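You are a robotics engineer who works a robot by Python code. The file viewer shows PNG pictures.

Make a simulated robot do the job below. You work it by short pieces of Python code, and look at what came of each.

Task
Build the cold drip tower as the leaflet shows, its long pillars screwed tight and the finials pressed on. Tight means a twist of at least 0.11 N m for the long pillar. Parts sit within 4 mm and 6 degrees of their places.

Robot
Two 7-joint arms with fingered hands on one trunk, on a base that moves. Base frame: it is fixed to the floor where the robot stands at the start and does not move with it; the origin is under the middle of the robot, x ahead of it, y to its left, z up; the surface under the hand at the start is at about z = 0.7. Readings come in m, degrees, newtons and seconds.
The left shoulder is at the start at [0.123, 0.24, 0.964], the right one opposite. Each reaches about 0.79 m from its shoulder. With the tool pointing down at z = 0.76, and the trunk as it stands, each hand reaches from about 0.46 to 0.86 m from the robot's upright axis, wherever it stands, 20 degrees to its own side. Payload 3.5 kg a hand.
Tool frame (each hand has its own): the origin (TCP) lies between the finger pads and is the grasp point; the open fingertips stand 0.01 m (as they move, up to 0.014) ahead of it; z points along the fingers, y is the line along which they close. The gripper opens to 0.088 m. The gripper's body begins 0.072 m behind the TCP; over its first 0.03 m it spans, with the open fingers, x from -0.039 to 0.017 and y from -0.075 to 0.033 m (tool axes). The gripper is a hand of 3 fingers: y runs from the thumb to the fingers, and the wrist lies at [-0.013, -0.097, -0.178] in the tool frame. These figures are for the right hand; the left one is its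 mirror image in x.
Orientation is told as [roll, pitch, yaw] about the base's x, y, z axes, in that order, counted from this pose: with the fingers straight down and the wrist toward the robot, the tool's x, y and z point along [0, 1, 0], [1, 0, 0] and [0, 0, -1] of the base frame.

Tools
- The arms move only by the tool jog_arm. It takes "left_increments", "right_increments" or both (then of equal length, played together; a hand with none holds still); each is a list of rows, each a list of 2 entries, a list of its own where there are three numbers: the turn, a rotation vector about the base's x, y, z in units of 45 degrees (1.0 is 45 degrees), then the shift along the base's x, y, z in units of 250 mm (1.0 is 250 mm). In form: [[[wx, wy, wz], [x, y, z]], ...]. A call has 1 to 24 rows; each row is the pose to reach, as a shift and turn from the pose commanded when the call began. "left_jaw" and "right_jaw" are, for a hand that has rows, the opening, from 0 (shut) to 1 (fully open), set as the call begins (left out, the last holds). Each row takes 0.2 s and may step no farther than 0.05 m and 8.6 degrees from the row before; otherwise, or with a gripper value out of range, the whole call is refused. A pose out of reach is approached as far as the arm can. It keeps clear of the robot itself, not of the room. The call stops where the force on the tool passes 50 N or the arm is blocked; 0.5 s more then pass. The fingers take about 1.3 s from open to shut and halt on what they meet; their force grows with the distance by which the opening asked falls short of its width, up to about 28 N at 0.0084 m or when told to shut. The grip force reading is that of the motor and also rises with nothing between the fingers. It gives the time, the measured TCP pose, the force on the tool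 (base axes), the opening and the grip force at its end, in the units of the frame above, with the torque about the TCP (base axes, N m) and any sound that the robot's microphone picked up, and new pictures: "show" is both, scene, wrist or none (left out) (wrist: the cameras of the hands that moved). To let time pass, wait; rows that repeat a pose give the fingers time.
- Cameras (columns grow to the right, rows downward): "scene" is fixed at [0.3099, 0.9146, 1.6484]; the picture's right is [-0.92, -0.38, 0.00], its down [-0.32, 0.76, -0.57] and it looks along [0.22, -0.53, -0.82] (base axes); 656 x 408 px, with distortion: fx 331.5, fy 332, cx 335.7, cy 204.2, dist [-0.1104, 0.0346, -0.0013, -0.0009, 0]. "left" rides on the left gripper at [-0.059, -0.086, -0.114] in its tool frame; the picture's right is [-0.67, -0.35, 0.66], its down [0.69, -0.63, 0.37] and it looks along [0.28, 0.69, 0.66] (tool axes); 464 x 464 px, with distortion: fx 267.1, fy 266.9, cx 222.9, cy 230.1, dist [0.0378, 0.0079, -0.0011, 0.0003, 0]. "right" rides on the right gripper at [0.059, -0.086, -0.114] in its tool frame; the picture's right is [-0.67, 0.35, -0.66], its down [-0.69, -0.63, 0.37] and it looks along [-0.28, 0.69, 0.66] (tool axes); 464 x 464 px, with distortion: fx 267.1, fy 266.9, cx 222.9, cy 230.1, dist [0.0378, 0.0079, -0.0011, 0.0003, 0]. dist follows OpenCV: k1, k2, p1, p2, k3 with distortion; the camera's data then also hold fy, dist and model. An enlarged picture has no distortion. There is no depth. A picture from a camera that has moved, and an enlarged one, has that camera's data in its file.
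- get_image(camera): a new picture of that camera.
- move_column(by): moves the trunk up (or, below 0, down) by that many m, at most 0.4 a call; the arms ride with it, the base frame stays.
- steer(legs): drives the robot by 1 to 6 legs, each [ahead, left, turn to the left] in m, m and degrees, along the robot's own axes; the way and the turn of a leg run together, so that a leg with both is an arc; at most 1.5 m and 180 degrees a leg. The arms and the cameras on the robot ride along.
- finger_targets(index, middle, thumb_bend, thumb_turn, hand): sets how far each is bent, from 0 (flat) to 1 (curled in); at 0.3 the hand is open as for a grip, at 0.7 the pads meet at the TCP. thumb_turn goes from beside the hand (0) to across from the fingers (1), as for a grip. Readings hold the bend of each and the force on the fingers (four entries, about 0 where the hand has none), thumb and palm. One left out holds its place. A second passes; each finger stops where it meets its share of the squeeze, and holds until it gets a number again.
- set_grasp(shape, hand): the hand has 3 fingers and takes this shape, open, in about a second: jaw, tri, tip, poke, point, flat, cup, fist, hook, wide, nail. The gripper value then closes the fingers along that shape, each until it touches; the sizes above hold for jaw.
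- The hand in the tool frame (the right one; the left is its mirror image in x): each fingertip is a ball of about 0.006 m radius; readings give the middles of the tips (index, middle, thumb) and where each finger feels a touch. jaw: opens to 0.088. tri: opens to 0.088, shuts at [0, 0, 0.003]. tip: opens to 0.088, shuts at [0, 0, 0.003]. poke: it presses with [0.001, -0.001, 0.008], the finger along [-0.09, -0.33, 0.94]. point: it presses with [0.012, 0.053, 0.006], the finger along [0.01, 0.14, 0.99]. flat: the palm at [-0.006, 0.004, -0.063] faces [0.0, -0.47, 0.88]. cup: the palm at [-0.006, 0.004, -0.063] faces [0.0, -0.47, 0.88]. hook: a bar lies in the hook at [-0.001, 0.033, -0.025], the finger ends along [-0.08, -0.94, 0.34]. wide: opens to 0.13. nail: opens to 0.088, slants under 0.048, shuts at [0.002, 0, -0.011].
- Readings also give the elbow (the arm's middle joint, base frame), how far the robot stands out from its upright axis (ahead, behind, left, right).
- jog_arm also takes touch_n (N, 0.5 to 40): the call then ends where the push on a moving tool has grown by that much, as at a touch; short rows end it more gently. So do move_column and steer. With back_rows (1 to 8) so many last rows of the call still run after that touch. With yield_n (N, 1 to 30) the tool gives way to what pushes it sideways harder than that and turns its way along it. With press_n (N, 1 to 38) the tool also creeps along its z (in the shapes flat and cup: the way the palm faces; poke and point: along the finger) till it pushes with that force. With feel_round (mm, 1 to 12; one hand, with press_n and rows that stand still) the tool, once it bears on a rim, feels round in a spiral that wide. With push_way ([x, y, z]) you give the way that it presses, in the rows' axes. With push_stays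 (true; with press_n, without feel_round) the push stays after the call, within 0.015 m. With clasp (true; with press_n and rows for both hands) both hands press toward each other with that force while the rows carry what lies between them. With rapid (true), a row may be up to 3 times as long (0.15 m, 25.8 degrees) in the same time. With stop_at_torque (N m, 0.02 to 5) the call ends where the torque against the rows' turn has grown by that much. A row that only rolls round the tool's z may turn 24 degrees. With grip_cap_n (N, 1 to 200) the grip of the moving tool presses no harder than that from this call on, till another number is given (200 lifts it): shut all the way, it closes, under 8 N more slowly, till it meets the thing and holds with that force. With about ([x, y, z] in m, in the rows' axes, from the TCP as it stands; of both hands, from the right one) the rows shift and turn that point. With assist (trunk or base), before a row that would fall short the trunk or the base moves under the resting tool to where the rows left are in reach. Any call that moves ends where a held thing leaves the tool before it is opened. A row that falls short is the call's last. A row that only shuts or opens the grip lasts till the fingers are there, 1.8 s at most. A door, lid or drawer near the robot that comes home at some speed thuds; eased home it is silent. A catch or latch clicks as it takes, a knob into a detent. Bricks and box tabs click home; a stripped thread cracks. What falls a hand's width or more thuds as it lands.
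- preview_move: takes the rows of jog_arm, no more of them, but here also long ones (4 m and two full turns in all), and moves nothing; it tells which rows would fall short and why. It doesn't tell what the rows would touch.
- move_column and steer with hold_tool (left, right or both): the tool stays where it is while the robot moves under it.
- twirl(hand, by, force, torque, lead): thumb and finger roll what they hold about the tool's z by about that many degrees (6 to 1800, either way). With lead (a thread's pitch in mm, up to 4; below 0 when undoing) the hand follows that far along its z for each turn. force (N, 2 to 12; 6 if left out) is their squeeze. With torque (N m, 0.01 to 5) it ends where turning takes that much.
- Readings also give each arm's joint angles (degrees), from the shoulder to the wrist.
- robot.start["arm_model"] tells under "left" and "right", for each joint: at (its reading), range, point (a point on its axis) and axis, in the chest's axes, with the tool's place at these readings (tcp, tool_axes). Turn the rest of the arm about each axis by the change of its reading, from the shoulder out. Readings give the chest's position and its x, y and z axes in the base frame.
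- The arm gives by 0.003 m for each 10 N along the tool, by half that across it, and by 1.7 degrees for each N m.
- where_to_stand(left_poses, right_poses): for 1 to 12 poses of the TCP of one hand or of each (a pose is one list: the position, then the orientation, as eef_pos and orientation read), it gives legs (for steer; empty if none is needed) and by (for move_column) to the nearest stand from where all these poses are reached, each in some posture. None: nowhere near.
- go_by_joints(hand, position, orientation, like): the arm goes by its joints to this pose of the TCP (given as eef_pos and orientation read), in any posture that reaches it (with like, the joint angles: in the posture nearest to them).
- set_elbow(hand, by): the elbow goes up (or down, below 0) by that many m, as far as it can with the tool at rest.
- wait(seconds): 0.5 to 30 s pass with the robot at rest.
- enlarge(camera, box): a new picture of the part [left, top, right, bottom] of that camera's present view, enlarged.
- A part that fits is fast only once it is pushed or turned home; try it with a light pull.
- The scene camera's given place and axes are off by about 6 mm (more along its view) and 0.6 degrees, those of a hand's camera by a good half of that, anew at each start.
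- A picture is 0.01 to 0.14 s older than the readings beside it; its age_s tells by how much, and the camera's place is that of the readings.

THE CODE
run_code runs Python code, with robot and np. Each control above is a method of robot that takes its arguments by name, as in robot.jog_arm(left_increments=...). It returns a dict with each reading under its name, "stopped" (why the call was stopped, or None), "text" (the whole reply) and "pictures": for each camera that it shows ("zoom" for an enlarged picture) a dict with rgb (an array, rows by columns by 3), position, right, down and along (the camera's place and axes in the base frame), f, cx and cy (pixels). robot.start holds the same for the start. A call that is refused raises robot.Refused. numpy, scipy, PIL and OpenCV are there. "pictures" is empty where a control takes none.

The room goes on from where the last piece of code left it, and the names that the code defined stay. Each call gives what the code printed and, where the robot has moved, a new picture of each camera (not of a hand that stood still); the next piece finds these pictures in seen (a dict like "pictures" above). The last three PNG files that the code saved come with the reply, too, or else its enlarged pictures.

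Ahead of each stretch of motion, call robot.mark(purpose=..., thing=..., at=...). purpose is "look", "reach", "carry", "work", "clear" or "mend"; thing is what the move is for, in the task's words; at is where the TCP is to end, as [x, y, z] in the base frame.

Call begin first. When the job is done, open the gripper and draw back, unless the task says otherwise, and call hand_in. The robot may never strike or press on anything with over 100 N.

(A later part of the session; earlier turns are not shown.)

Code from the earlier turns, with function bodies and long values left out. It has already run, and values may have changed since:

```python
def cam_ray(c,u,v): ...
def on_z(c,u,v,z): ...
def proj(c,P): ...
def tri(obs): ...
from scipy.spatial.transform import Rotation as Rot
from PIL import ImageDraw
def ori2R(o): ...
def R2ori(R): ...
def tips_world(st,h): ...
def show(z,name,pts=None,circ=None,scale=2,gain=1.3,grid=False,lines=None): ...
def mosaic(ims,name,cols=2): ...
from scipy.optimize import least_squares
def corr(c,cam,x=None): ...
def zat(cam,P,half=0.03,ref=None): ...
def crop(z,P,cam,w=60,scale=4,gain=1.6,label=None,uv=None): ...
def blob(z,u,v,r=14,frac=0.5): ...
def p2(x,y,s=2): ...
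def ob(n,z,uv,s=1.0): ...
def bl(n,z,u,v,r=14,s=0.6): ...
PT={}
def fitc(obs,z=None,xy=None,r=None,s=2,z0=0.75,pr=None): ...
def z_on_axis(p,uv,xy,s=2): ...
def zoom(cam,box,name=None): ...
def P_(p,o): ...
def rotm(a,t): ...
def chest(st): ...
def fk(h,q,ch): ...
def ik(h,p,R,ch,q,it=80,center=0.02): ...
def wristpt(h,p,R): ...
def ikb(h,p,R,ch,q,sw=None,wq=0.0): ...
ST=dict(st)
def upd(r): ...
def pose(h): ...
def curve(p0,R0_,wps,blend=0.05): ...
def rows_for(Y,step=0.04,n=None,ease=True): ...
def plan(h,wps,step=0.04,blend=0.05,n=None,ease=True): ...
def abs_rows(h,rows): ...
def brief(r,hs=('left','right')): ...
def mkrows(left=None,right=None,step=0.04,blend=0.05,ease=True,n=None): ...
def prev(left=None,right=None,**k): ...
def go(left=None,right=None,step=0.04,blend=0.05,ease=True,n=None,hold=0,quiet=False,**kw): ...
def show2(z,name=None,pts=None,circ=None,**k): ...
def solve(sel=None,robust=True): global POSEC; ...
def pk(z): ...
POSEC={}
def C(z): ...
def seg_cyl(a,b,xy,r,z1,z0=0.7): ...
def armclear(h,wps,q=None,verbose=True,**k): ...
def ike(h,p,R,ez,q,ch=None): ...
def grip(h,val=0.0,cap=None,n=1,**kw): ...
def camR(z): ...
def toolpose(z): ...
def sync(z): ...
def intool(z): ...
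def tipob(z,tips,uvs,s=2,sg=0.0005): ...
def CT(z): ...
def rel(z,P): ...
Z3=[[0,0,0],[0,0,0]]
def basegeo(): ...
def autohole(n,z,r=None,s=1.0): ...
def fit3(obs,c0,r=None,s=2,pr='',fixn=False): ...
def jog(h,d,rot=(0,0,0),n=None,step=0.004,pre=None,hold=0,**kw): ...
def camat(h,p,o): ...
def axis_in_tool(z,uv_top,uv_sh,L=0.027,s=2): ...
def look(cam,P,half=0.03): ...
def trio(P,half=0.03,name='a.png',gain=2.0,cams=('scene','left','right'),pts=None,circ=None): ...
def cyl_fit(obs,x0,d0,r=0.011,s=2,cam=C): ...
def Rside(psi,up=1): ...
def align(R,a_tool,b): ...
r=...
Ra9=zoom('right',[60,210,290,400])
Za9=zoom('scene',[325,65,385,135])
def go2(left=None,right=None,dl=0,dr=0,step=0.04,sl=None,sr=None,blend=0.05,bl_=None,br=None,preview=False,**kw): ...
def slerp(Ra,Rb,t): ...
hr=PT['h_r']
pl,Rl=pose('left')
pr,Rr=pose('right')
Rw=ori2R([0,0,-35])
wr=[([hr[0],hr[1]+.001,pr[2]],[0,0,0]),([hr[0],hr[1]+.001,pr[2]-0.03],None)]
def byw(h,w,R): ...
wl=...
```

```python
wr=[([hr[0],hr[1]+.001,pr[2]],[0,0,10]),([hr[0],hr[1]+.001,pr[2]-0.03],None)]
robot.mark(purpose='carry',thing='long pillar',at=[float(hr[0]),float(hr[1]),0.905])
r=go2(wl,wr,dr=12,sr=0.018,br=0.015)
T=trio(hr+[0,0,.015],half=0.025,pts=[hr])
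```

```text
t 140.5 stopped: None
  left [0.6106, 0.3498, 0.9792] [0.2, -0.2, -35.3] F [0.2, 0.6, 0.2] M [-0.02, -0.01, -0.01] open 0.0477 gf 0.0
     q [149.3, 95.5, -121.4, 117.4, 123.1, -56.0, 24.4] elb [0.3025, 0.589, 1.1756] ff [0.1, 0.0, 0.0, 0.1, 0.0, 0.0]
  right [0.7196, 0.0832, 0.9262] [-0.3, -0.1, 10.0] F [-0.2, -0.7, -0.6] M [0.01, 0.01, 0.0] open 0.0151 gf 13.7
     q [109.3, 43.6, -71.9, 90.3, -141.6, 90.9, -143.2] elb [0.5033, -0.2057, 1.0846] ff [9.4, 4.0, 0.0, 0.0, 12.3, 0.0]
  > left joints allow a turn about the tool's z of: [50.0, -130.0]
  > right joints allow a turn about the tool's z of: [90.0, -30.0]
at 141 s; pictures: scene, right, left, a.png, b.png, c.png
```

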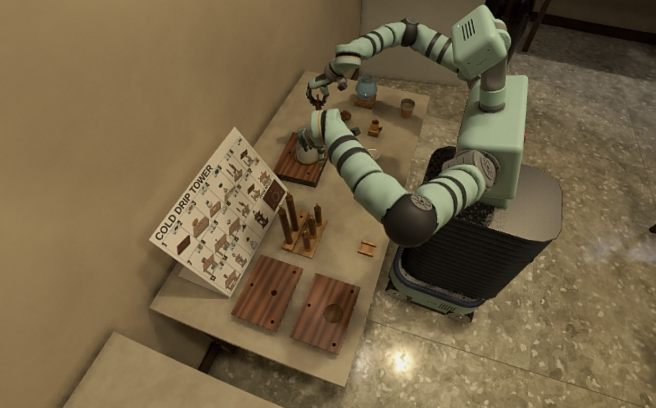

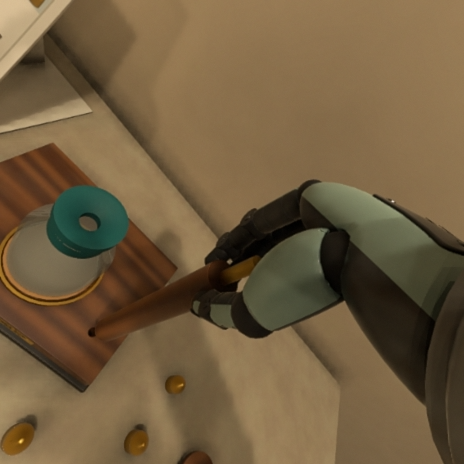

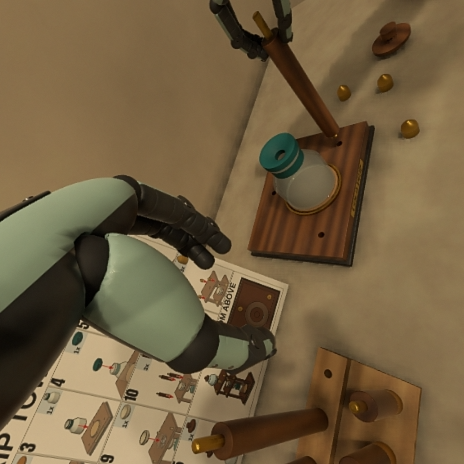

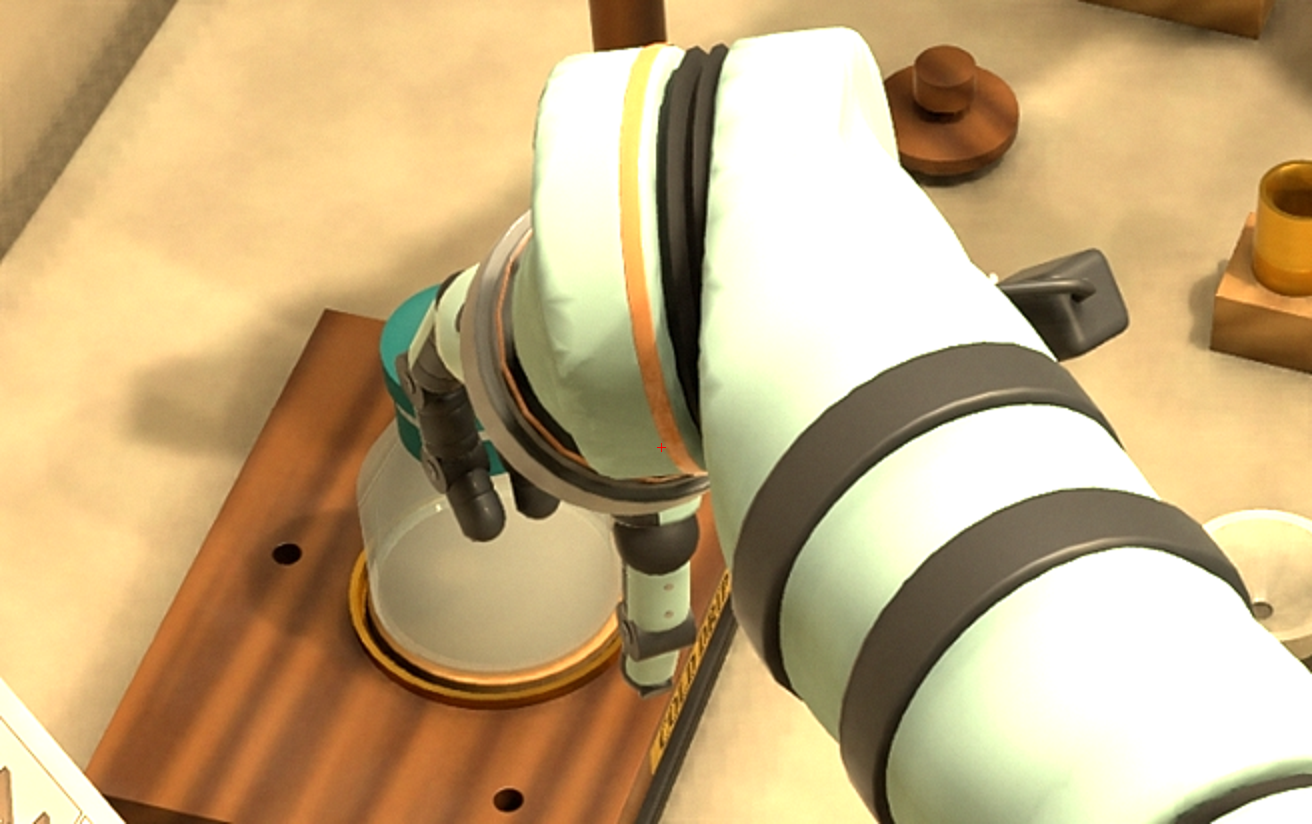

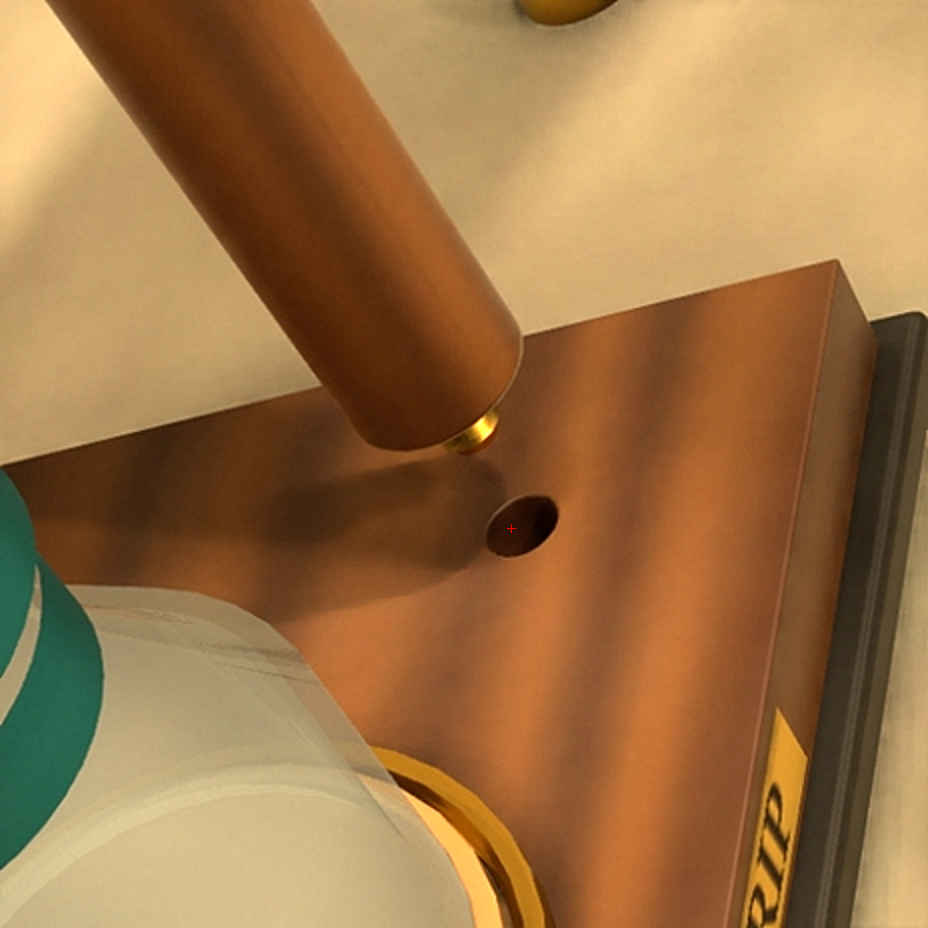

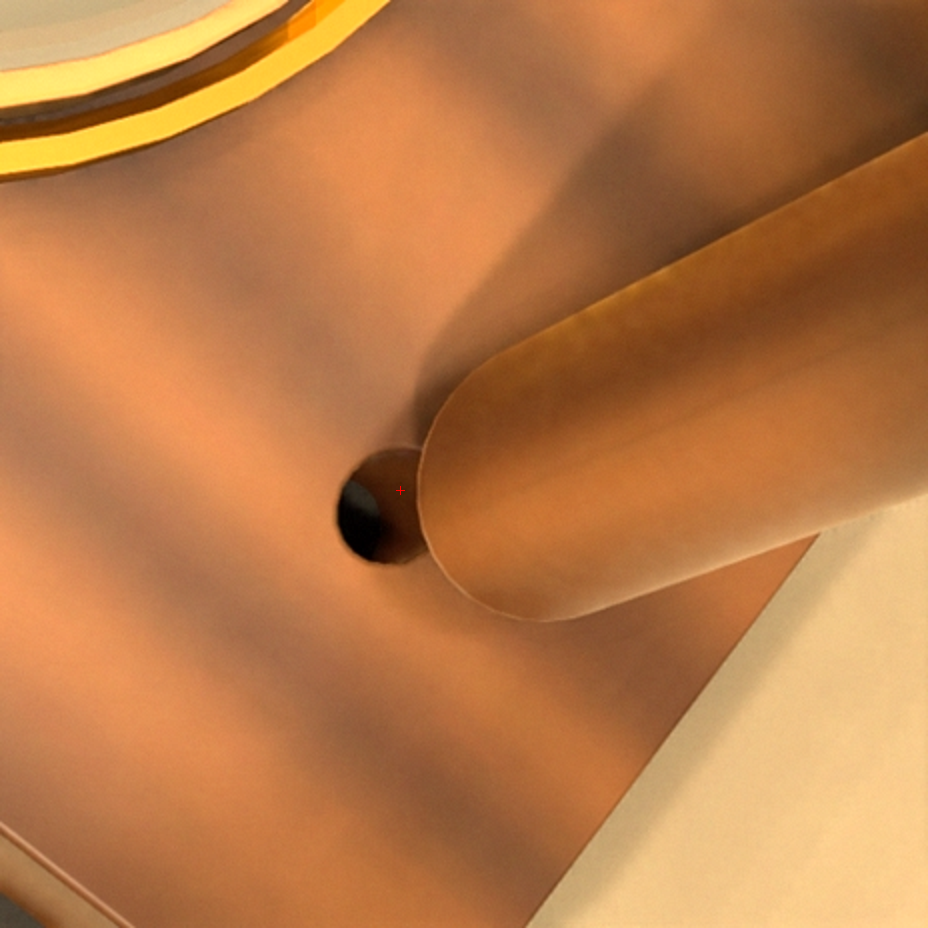

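```python
def anchor(z,P,uv,s=2):
    k=pk(z);c=C(z);d=cam_ray(c,*p2(*uv,s))[0];d/=np.linalg.norm(d)
    e=np.array(P)-c['position'];e=e-d*(d@e)
    x=POSEC.get(k,np.zeros(6)).copy();x[:3]+=camR(z).T@e;POSEC[k]=x;return e
from scipy.ndimage import map_coordinates, gaussian_filter
def sil_pts(z,P,d,r,ts,win=0.003):
    c=C(z);im=gaussian_filter(z['rgb'].astype(float),(0.8,0.8,0));out=[];h,w=im.shape[:2]
    for t in ts:
        Q=P+d*t;v=Q-c['position'];dist=np.linalg.norm(v);n=np.cross(d,v);n/=np.linalg.norm(n)
        for sg in(-1,1):
            rr=np.linspace(r-win,r+win,61);uv=proj(c,Q+sg*rr[:,None]*n)
            if uv.min()<3 or uv[:,0].max()>w-4 or uv[:,1].max()>h-4: continue
            g=0
            for dt in(-.0015,0,.0015):
                uu=proj(c,Q+d*dt+sg*rr[:,None]*n)
                pr_=np.stack([map_coordinates(im[...,k],[uu[:,1],uu[:,0]],order=1,mode='nearest') for k in range(3)],1)
                g=g+np.gradient(pr_,axis=0)
            g=np.linalg.norm(g,axis=1);k=np.argmax(g[2:-2])+2
            out.append(uv[k])
    return out
def pillar_fit(zs,P,d=(0,0,1),r=0.011,name='a.png',win=0.004):
    """zs: list of (pic, list of t along the axis from P)"""
    P=np.array(P,float);d=np.array(d,float);P0=P.copy()
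    for it,wn in enumerate((win,0.002,0.0012)):
        rays=[];al=[]
        for z,ts in zs:
            pts=sil_pts(z,P,d,r,ts,wn);al.append(pts);c=C(z)
            if pts: rays+=[(c['position'],v/np.linalg.norm(v)) for v in cam_ray(c,*np.array(pts).T)]
        Cc=np.array([a for a,b in rays]);V=np.array([b for a,b in rays])
        def f(x):
            dd=np.array([x[2],x[3],1]);dd/=np.linalg.norm(dd);n=np.cross(dd,V);n/=np.linalg.norm(n,axis=1)[:,None]
            return np.abs(((np.array([x[0],x[1],P0[2]])-Cc)*n).sum(1))-x[4]
        s_=least_squares(f,[P[0],P[1],d[0]/d[2],d[1]/d[2],r],x_scale=[.001,.001,.01,.01,.001],loss='cauchy',f_scale=0.0003)
        x=s_.x;P=np.array([x[0],x[1],P0[2]]);d=np.array([x[2],x[3],1]);d/=np.linalg.norm(d)
    print('axis',P,'tilt deg',np.degrees(d[:2]).round(2),'r %.4f med %.2f mm n %d'%(x[4],1000*np.median(np.abs(s_.fun)),len(V)))
    ims=[]
    for (z,ts),pts in zip(zs,al):
        im=show2(z,None,None,gain=1.8,scale=1,lines=[[P,P+d*max(ts)]]);dr=ImageDraw.Draw(im)
        for u,v in pts: dr.ellipse([u-1,v-1,u+1,v+1],fill=(0,255,0))
        ims.append(im)
    if name: mosaic(ims,name,len(ims) if len(ims)<4 else 2)
    return P,d
print(anchor(T['left'],hr,(522,526)),anchor(T['right'],hr,(388,506)))
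Lw=zoom('left',[240,15,375,150]);Rw_=zoom('right',[80,230,230,380])
print(pk(Lw),pk(T['left']),pk(Rw_),pk(T['right']))
P,d=pillar_fit([(T['left'],np.arange(.03,.09,.006)),(Lw,np.arange(.08,.18,.008)),(T['right'],np.arange(.03,.09,.006)),(Rw_,np.arange(.08,.16,.008))],hr)
print('miss at hole',(P-hr)*1000,'top',(P+d*0.19-hr)*1000)
```

```text
[0.0012 0.0004 0.0004] [0.0014 0.0003 0.0004]
('left', np.float64(0.5043), np.float64(0.3513), np.float64(1.0937)) ('left', np.float64(0.5043), np.float64(0.3513), np.float64(1.0937)) ('right', np.float64(0.6249), np.float64(0.1267), np.float64(1.0386)) ('right', np.float64(0.6249), np.float64(0.1267), np.float64(1.0386))
axis [0.7208 0.0777 0.7301] tilt deg [0.17 1.81] r 0.0109 med 0.04 mm n 86
miss at hole [ 1.7872 -4.4342  0.    ] top [  2.3595   1.5777 189.904 ]
at 141 s; pictures: a.png
```

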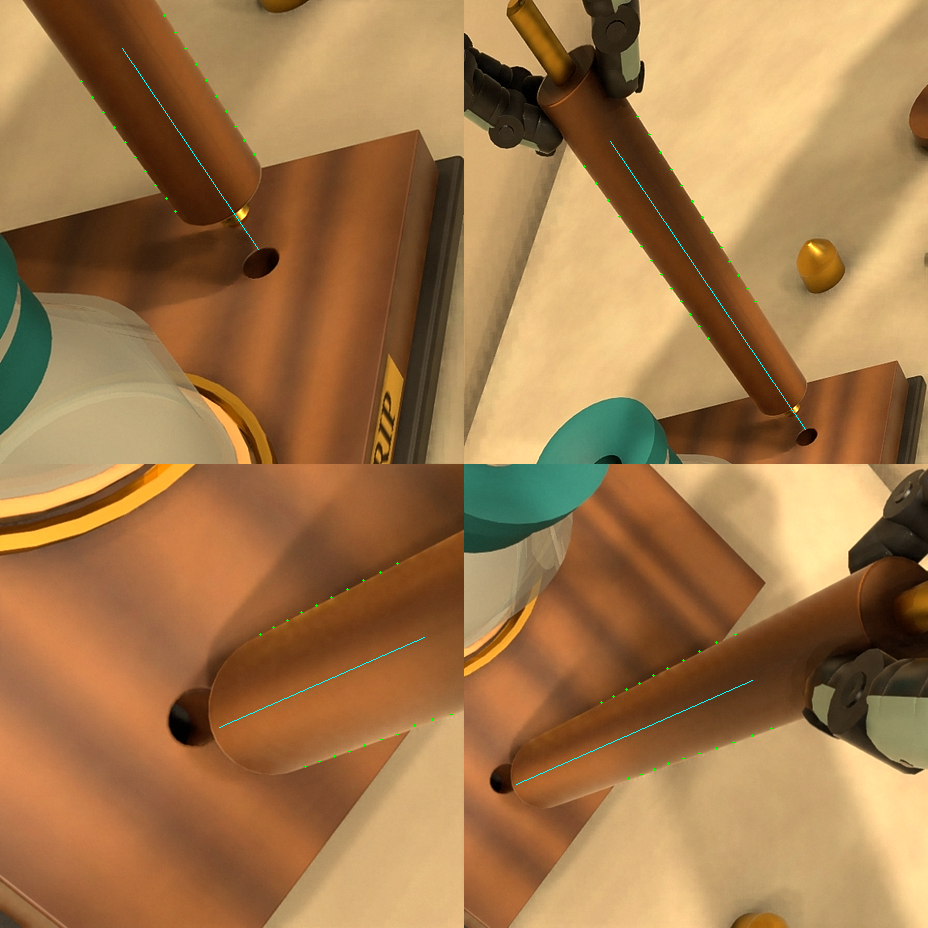

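```python
def fixmove(P,d,target,h,ztcp=None):
    """shift and turn that make the axis (P,d) upright through target"""
    zt=ztcp or ST[h+'_eef_pos'][2];top=P+d*(zt-P[2])/d[2]
    rv=np.degrees(Rot.from_matrix(align(np.eye(3),d,np.array([0,0,1.]))).as_rotvec())
    return (np.array(target)-top)[:2],rv
sh_,rv=fixmove(P,d,hr,'right');print(sh_,rv)
r=jog('right',[sh_[0],sh_[1],-0.009],rv,n=3)
T={c:zat(c,hr+[0,0,.015],0.025) for c in('left','right')}
mosaic([show2(T[c],None,[hr],gain=1.8) for c in T],'b.png')
```

```text
[-0.0024 -0.0018] [ 1.8132 -0.1726  0.    ]
t 141.5 stopped: None
  right [0.7175, 0.082, 0.9182] [1.4, -0.4, 10.1] F [-0.1, -0.5, -0.7] M [-0.01, 0.0, 0.01] open 0.0151 gf 14.0
     q [107.3, 44.8, -71.1, 92.2, -142.0, 89.2, -141.2] elb [0.5012, -0.2131, 1.0766] ff [9.4, 4.1, 0.0, 0.0, 12.2, 0.1]
  > right joints allow a turn about the tool's z of: [100.0, -30.0]
at 142 s; pictures: scene, right, b.png
```

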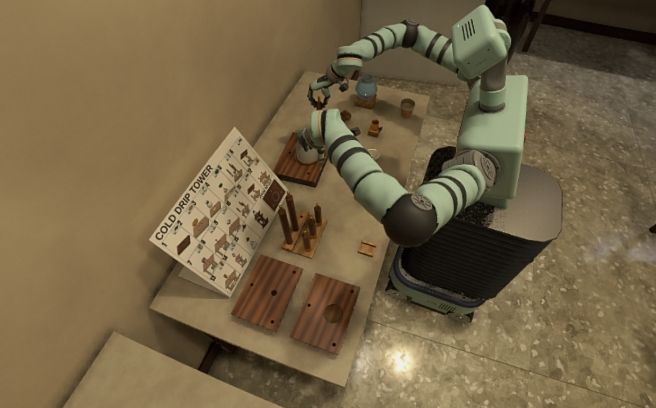

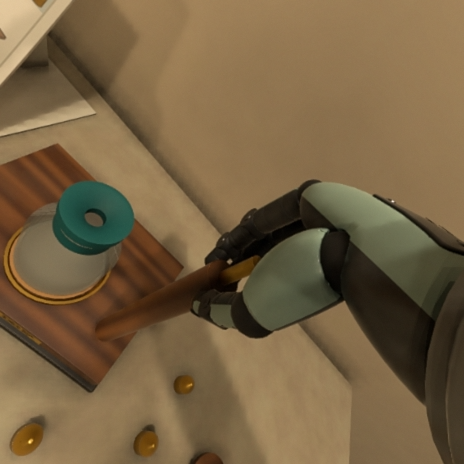

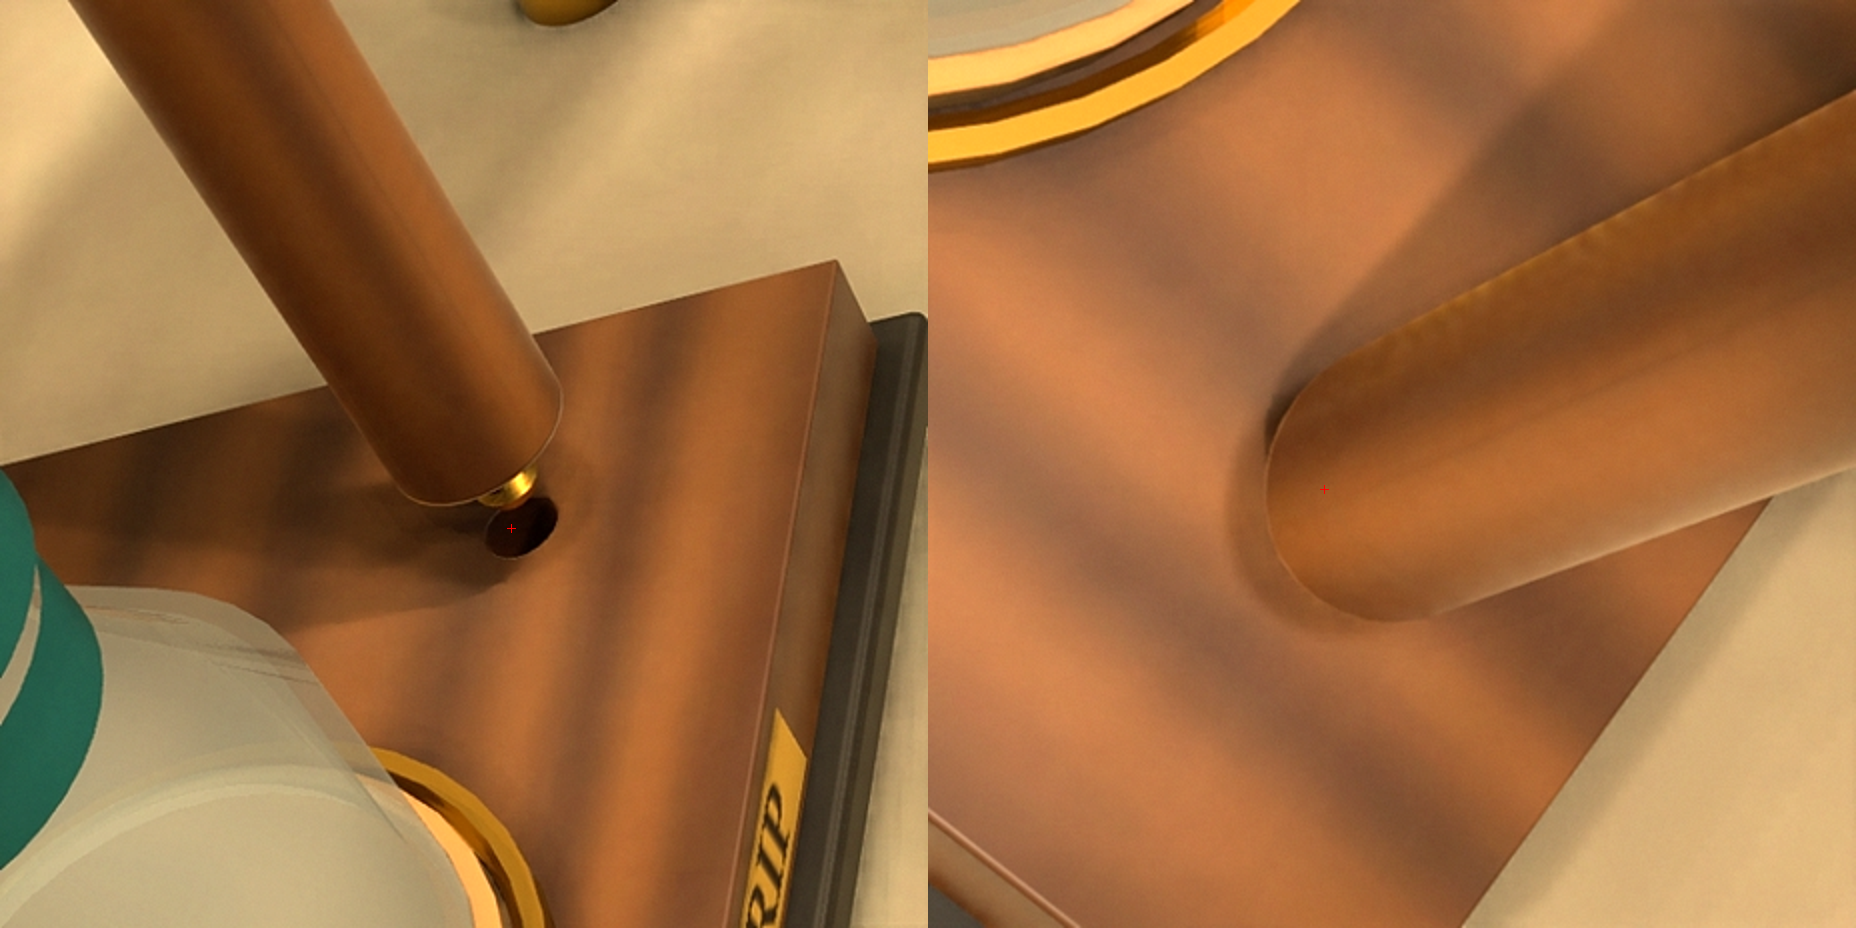

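```python
hr=np.array(PT['h_r']);print(hr)
zs=trio(hr+[0,0,0.01],0.03)
```

```text
[0.719  0.0822 0.7301]
at 142 s; pictures: a.png, b.png, c.png
```

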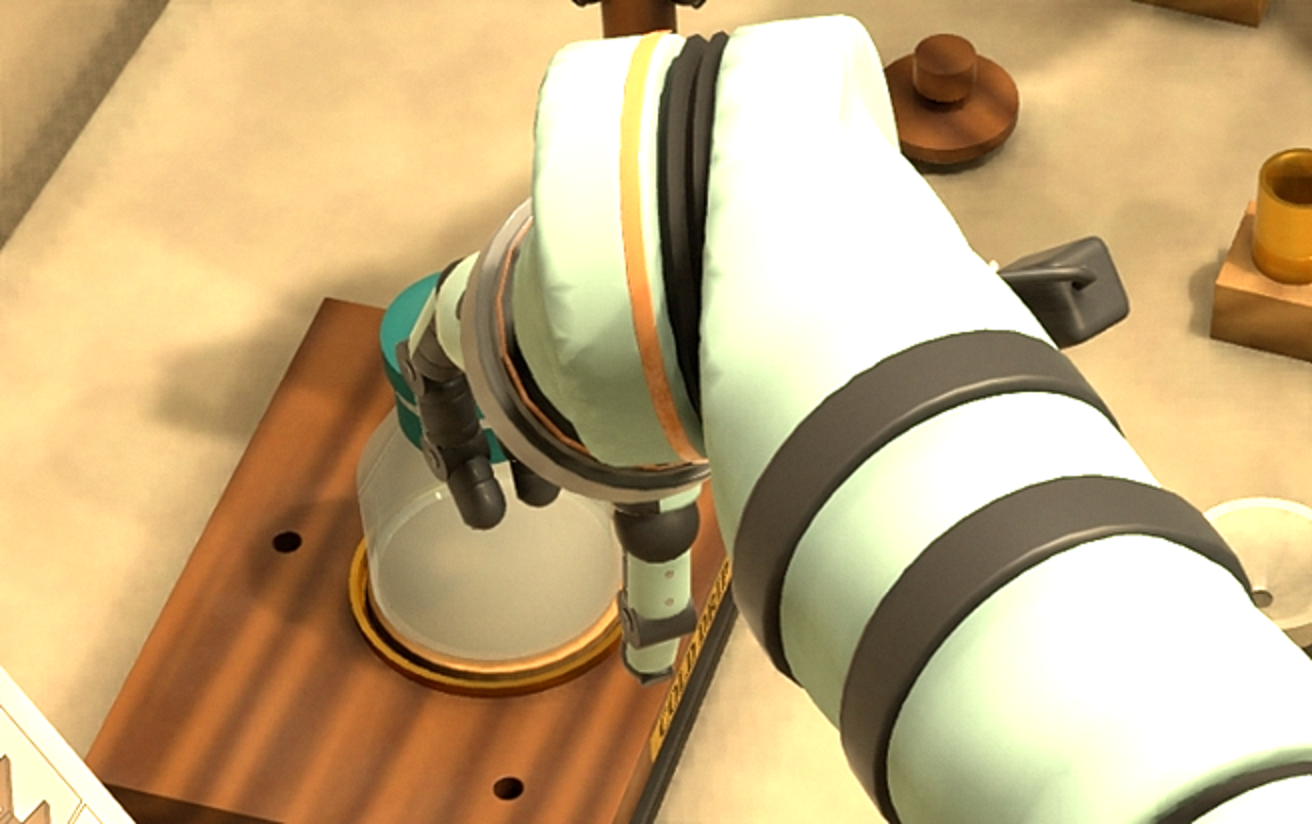

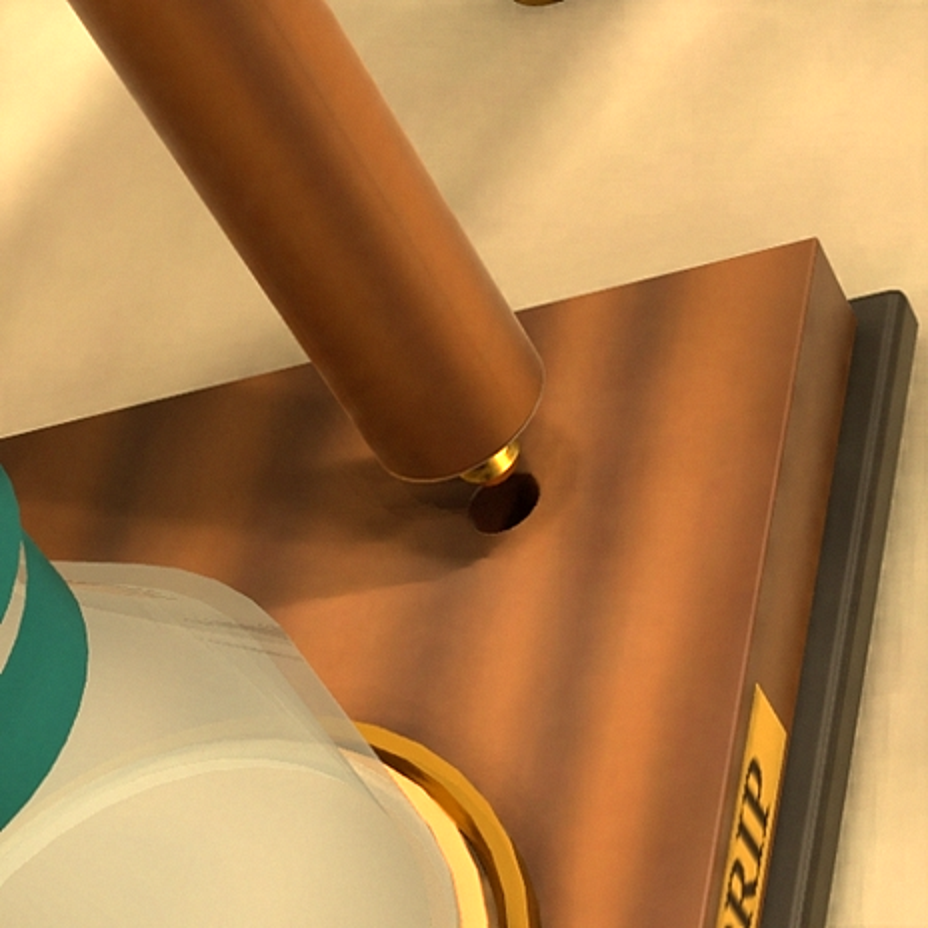

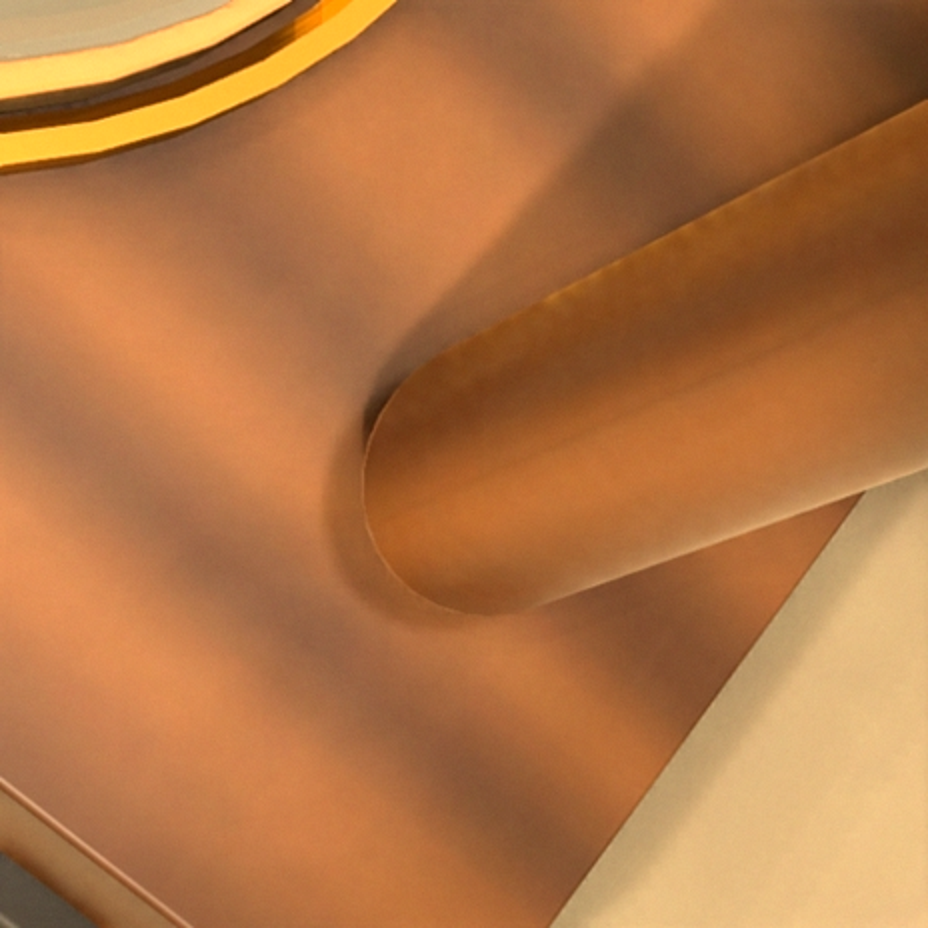

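```python
robot.mark(purpose='carry',thing='long pillar',at=[0.7175,0.082,0.905])
r=jog('right',[0,0,-0.017],step=0.002,touch_n=3)
print(r['text'])
z=zat('left',hr+[0,0,0.01],0.03);show2(z,'a.png',gain=2.0)
```

```text
t 144.0 stopped: stopped in row 9 (right hand): the force on the tool changed by as much as was asked; the commanded pose now lies on the row's line, as far along as the tool got
  right [0.7182, 0.0824, 0.901] [1.4, -0.4, 10.1] F [0.4, -0.1, 0.4] M [0.02, -0.02, -0.02] open 0.015 gf 14.0
     q [105.8, 44.3, -71.8, 92.5, -143.1, 87.9, -139.8] elb [0.4991, -0.2122, 1.0686] ff [10.0, 3.9, 0.0, 0.0, 12.6, 0.1]
  > right joints allow a turn about the tool's z of: [100.0, -30.0]
  > stopped in row 9 (right hand): the force on the tool changed by as much as was asked; the commanded pose now lies on the row's line, as far along as the tool got
time: 144.0
left_eef_pos: [0.6106, 0.3496, 0.9791]
left_orientation: [0.2, -0.1, -35.3]
left_wrist_force: [0.6, 0.4, -0.1]
left_moment: [0.0, -0.02, 0.01]
left_opening: 0.0477
left_gripper_force: 0.1
left_shape: jaw
left_bend: [0.48, 0.49, 0.48, 1.0]
left_finger forces: [0.0, 0.0, 0.0, 0.1, 0.0, 0.0]
left_fingertips: [[-0.0052, 0.0294, 0.0031], [0.0103, 0.0296, 0.0044], [0.0, -0.0309, 0.0026]]
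left_joint angles: [149.3, 95.5, -121.4, 117.4, 123.1, -56.0, 24.4]
left_elbow: [0.3025, 0.589, 1.1756]
right_eef_pos: [0.7182, 0.0824, 0.901]
right_orientation: [1.4, -0.4, 10.1]
right_wrist_force: [0.4, -0.1, 0.4]
right_moment: [0.02, -0.02, -0.02]
right_opening: 0.015
right_gripper_force: 14.0
right_shape: jaw
right_bend: [0.64, 0.66, 0.62, 1.0]
right_finger forces: [10.0, 3.9, 0.0, 0.0, 12.6, 0.1]
right_fingertips: [[0.0043, 0.0126, 0.0026], [-0.0093, 0.0126, 0.0031], [0.0009, -0.014, 0.0016]]
right_touch: [[0.0045, 0.0106, 0.0032], [-0.0059, 0.0089, 0.0032], [0.0011, -0.0108, 0.0015]]
right_joint angles: [105.8, 44.3, -71.8, 92.5, -143.1, 87.9, -139.8]
right_elbow: [0.4991, -0.2122, 1.0686]
right joints allow a turn about the tool's z of: [100.0, -30.0]
trunk travel left (down, up): [-0.117, 0.337]
robot x, y, heading: [0.0886, 0.1028, 0.2]
stands out: [0.676, 0.26, 0.564, 0.374]
chest position: [0.1538, 0.1002, 1.0295]
chest axes: [[0.9544, 0.0014, -0.2986], [-0.0016, 1.0, -0.0007], [0.2986, 0.0011, 0.9544]]
stopped in row 9 (right hand): the force on the tool changed by as much as was asked; the commanded pose now lies on the row's line, as far along as the tool got
at 144 s; pictures: scene, right, a.png
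```

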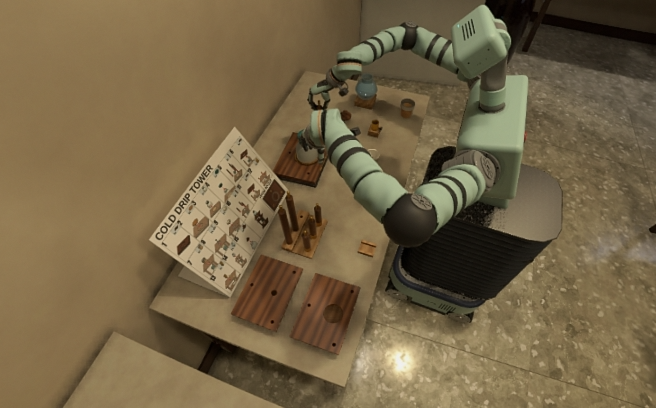

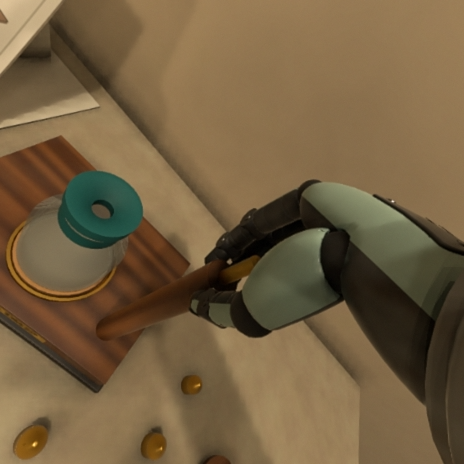

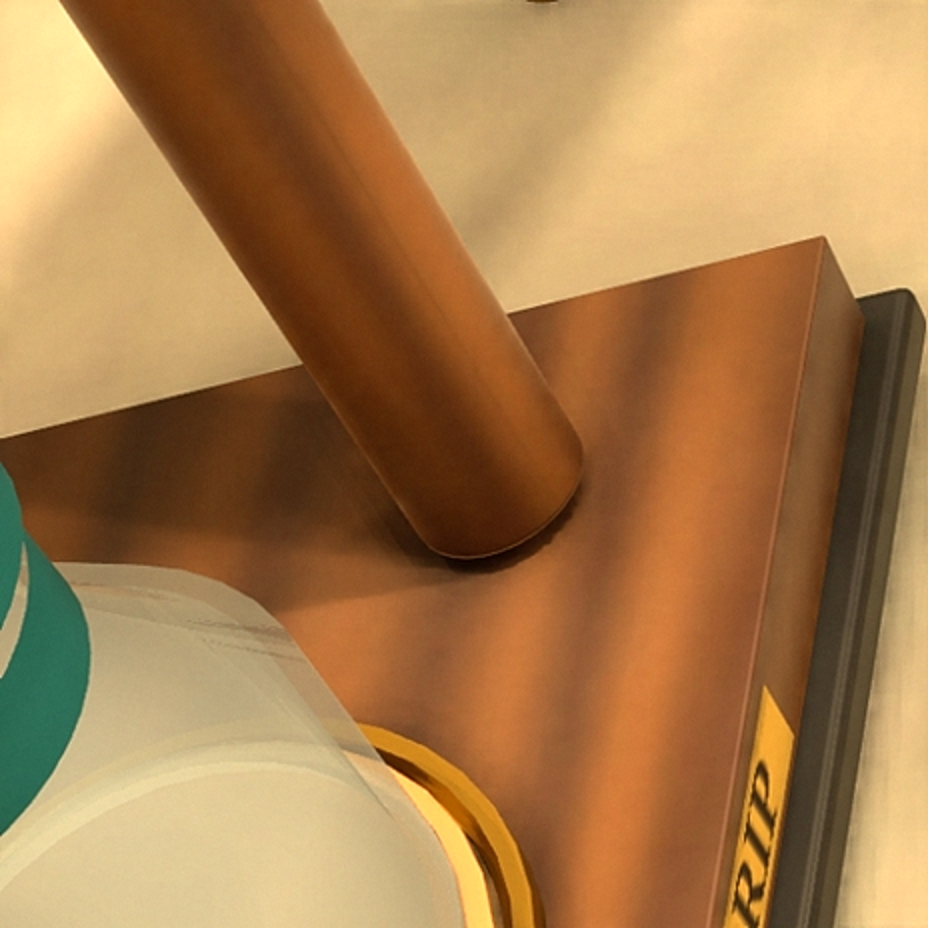

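```python
z0=zs['left']
print('hole by left cam',on_z(C(z0),*p2(505,503),0.730) if True else None)
e=anchor(z0,hr,(505,503));print(e)
zl=zat('left',hr+[0,0,0.005],0.012)
print(pk(zl),pk(z0))
im=show2(zl,'a.png',gain=2.0,circ=None)
```

```text
hole by left cam [0.7175 0.082  0.73  ]
[0.0013 0.0004 0.0005]
('left', np.float64(0.5044), np.float64(0.351), np.float64(1.0937)) ('left', np.float64(0.5043), np.float64(0.3512), np.float64(1.0937))
at 144 s; pictures: a.png
```

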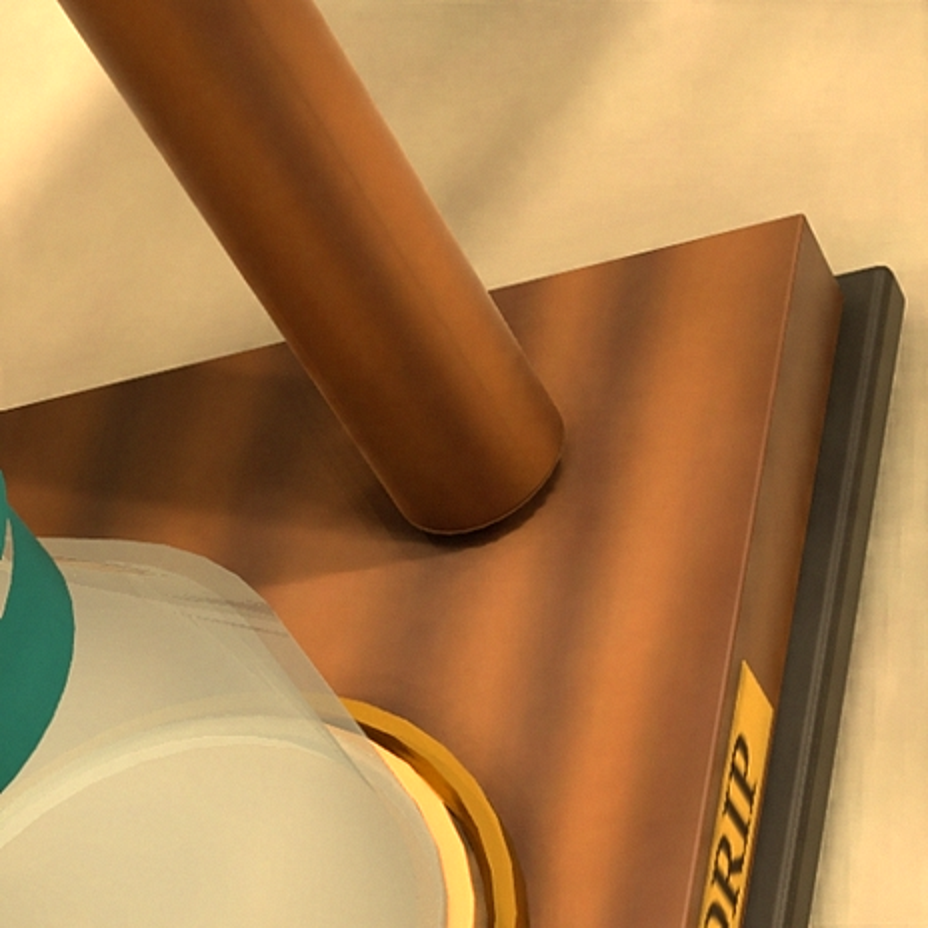

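```python
corner=on_z(C(z0),*p2(816,238),0.730);print(corner)
anchor(zl,corner,(801,214))
x=fitc([(zl,[(413,524),(445,534),(490,526),(530,500),(555,470),(564,440)])],xy=hr,z0=0.733,pr='rim')
show2(zl,'a.png',gain=2.0,circ=[((hr[0],hr[1],x[2]),x[3]),(hr,0.0047)])
```

```text
[0.6881 0.0468 0.73  ]
rim [0.719  0.0822 0.7337 0.0108] rms mm 0.06
at 144 s; pictures: a.png
```

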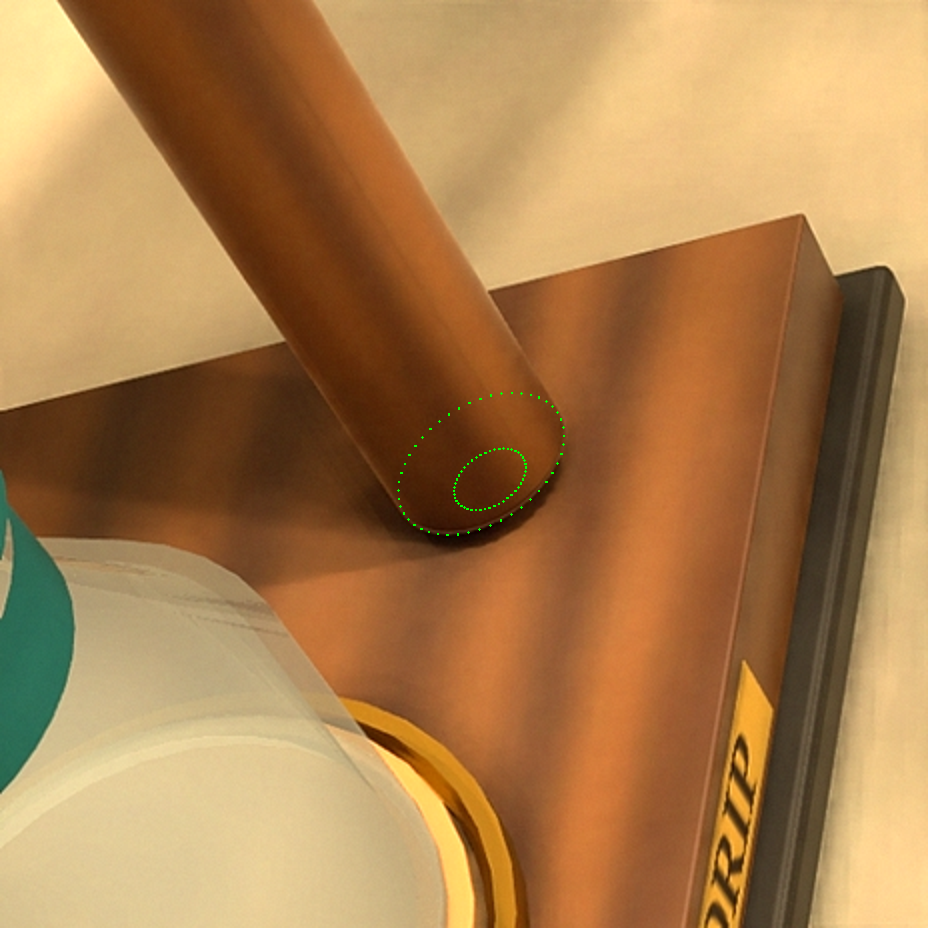

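```python
p,R=pose('right')
ab=R@np.array([-0.0015,0,0]);print(p+ab)
def turnrows(deg,n,dz=0): return [[[0,0,-deg*i/n/45],[0,0,dz*i/n/.25]] for i in range(1,n+1)]
for deg in (60,75,90):
    print(deg,robot.preview_move(right_increments=turnrows(deg,int(np.ceil(deg/8))),about=list(map(float,ab)))['text'])
q=armclear('right',[(p,[1.4,-0.4,-30]),(p,[1.4,-0.4,-70])])
```

```text
[0.7185 0.0809 0.901 ]
60 every row is in reach
right fingertips at the last pose, as now bent (base frame): [[0.732, 0.075, 0.899], [0.72, 0.067, 0.899], [0.711, 0.093, 0.899]]
75 every row is in reach
right fingertips at the last pose, as now bent (base frame): [[0.73, 0.072, 0.899], [0.716, 0.067, 0.899], [0.715, 0.095, 0.899]]
90 every row is in reach
right fingertips at the last pose, as now bent (base frame): [[0.727, 0.069, 0.899], [0.713, 0.068, 0.899], [0.718, 0.095, 0.899]]
right end q [ 120.   18.  -90.   55. -152.  136. -104.] elbow [ 0.503 -0.065  1.098] err 0.0 close: {}
at 144 s; pictures: scene
```

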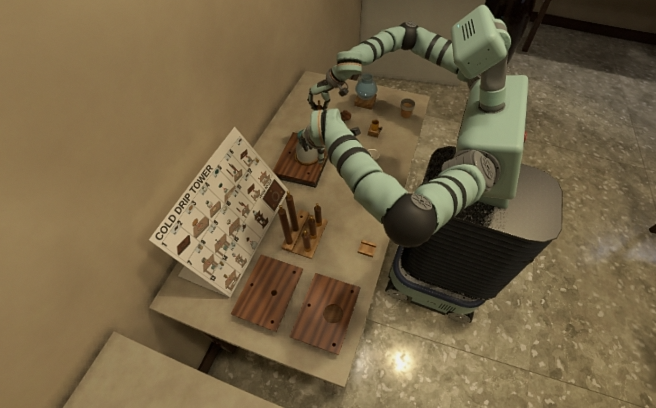

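```python
robot.mark(purpose='work',thing='long pillar',at=[0.718,0.082,0.900])
r=upd(robot.jog_arm(right_increments=turnrows(75,10),about=list(map(float,ab)),press_n=2,stop_at_torque=0.12));brief(r,['right'])
zl=zat('left',hr+[0,0,0.005],0.012);show2(zl,'a.png',gain=2.0)
```

```text
t 146.5 stopped: None
  right [0.7187, 0.082, 0.9014] [1.4, -0.6, -65.3] F [-2.2, 1.2, 0.8] M [0.0, 0.05, 0.01] open 0.015 gf 14.3
     q [121.3, 21.3, -90.9, 60.6, -148.7, 132.2, -102.3] elb [0.505, -0.0776, 1.1062] ff [9.5, 4.4, 0.1, 0.0, 13.8, 0.0]
  > right joints allow a turn about the tool's z of: [30.0, -110.0]
at 147 s; pictures: scene, right, a.png
```

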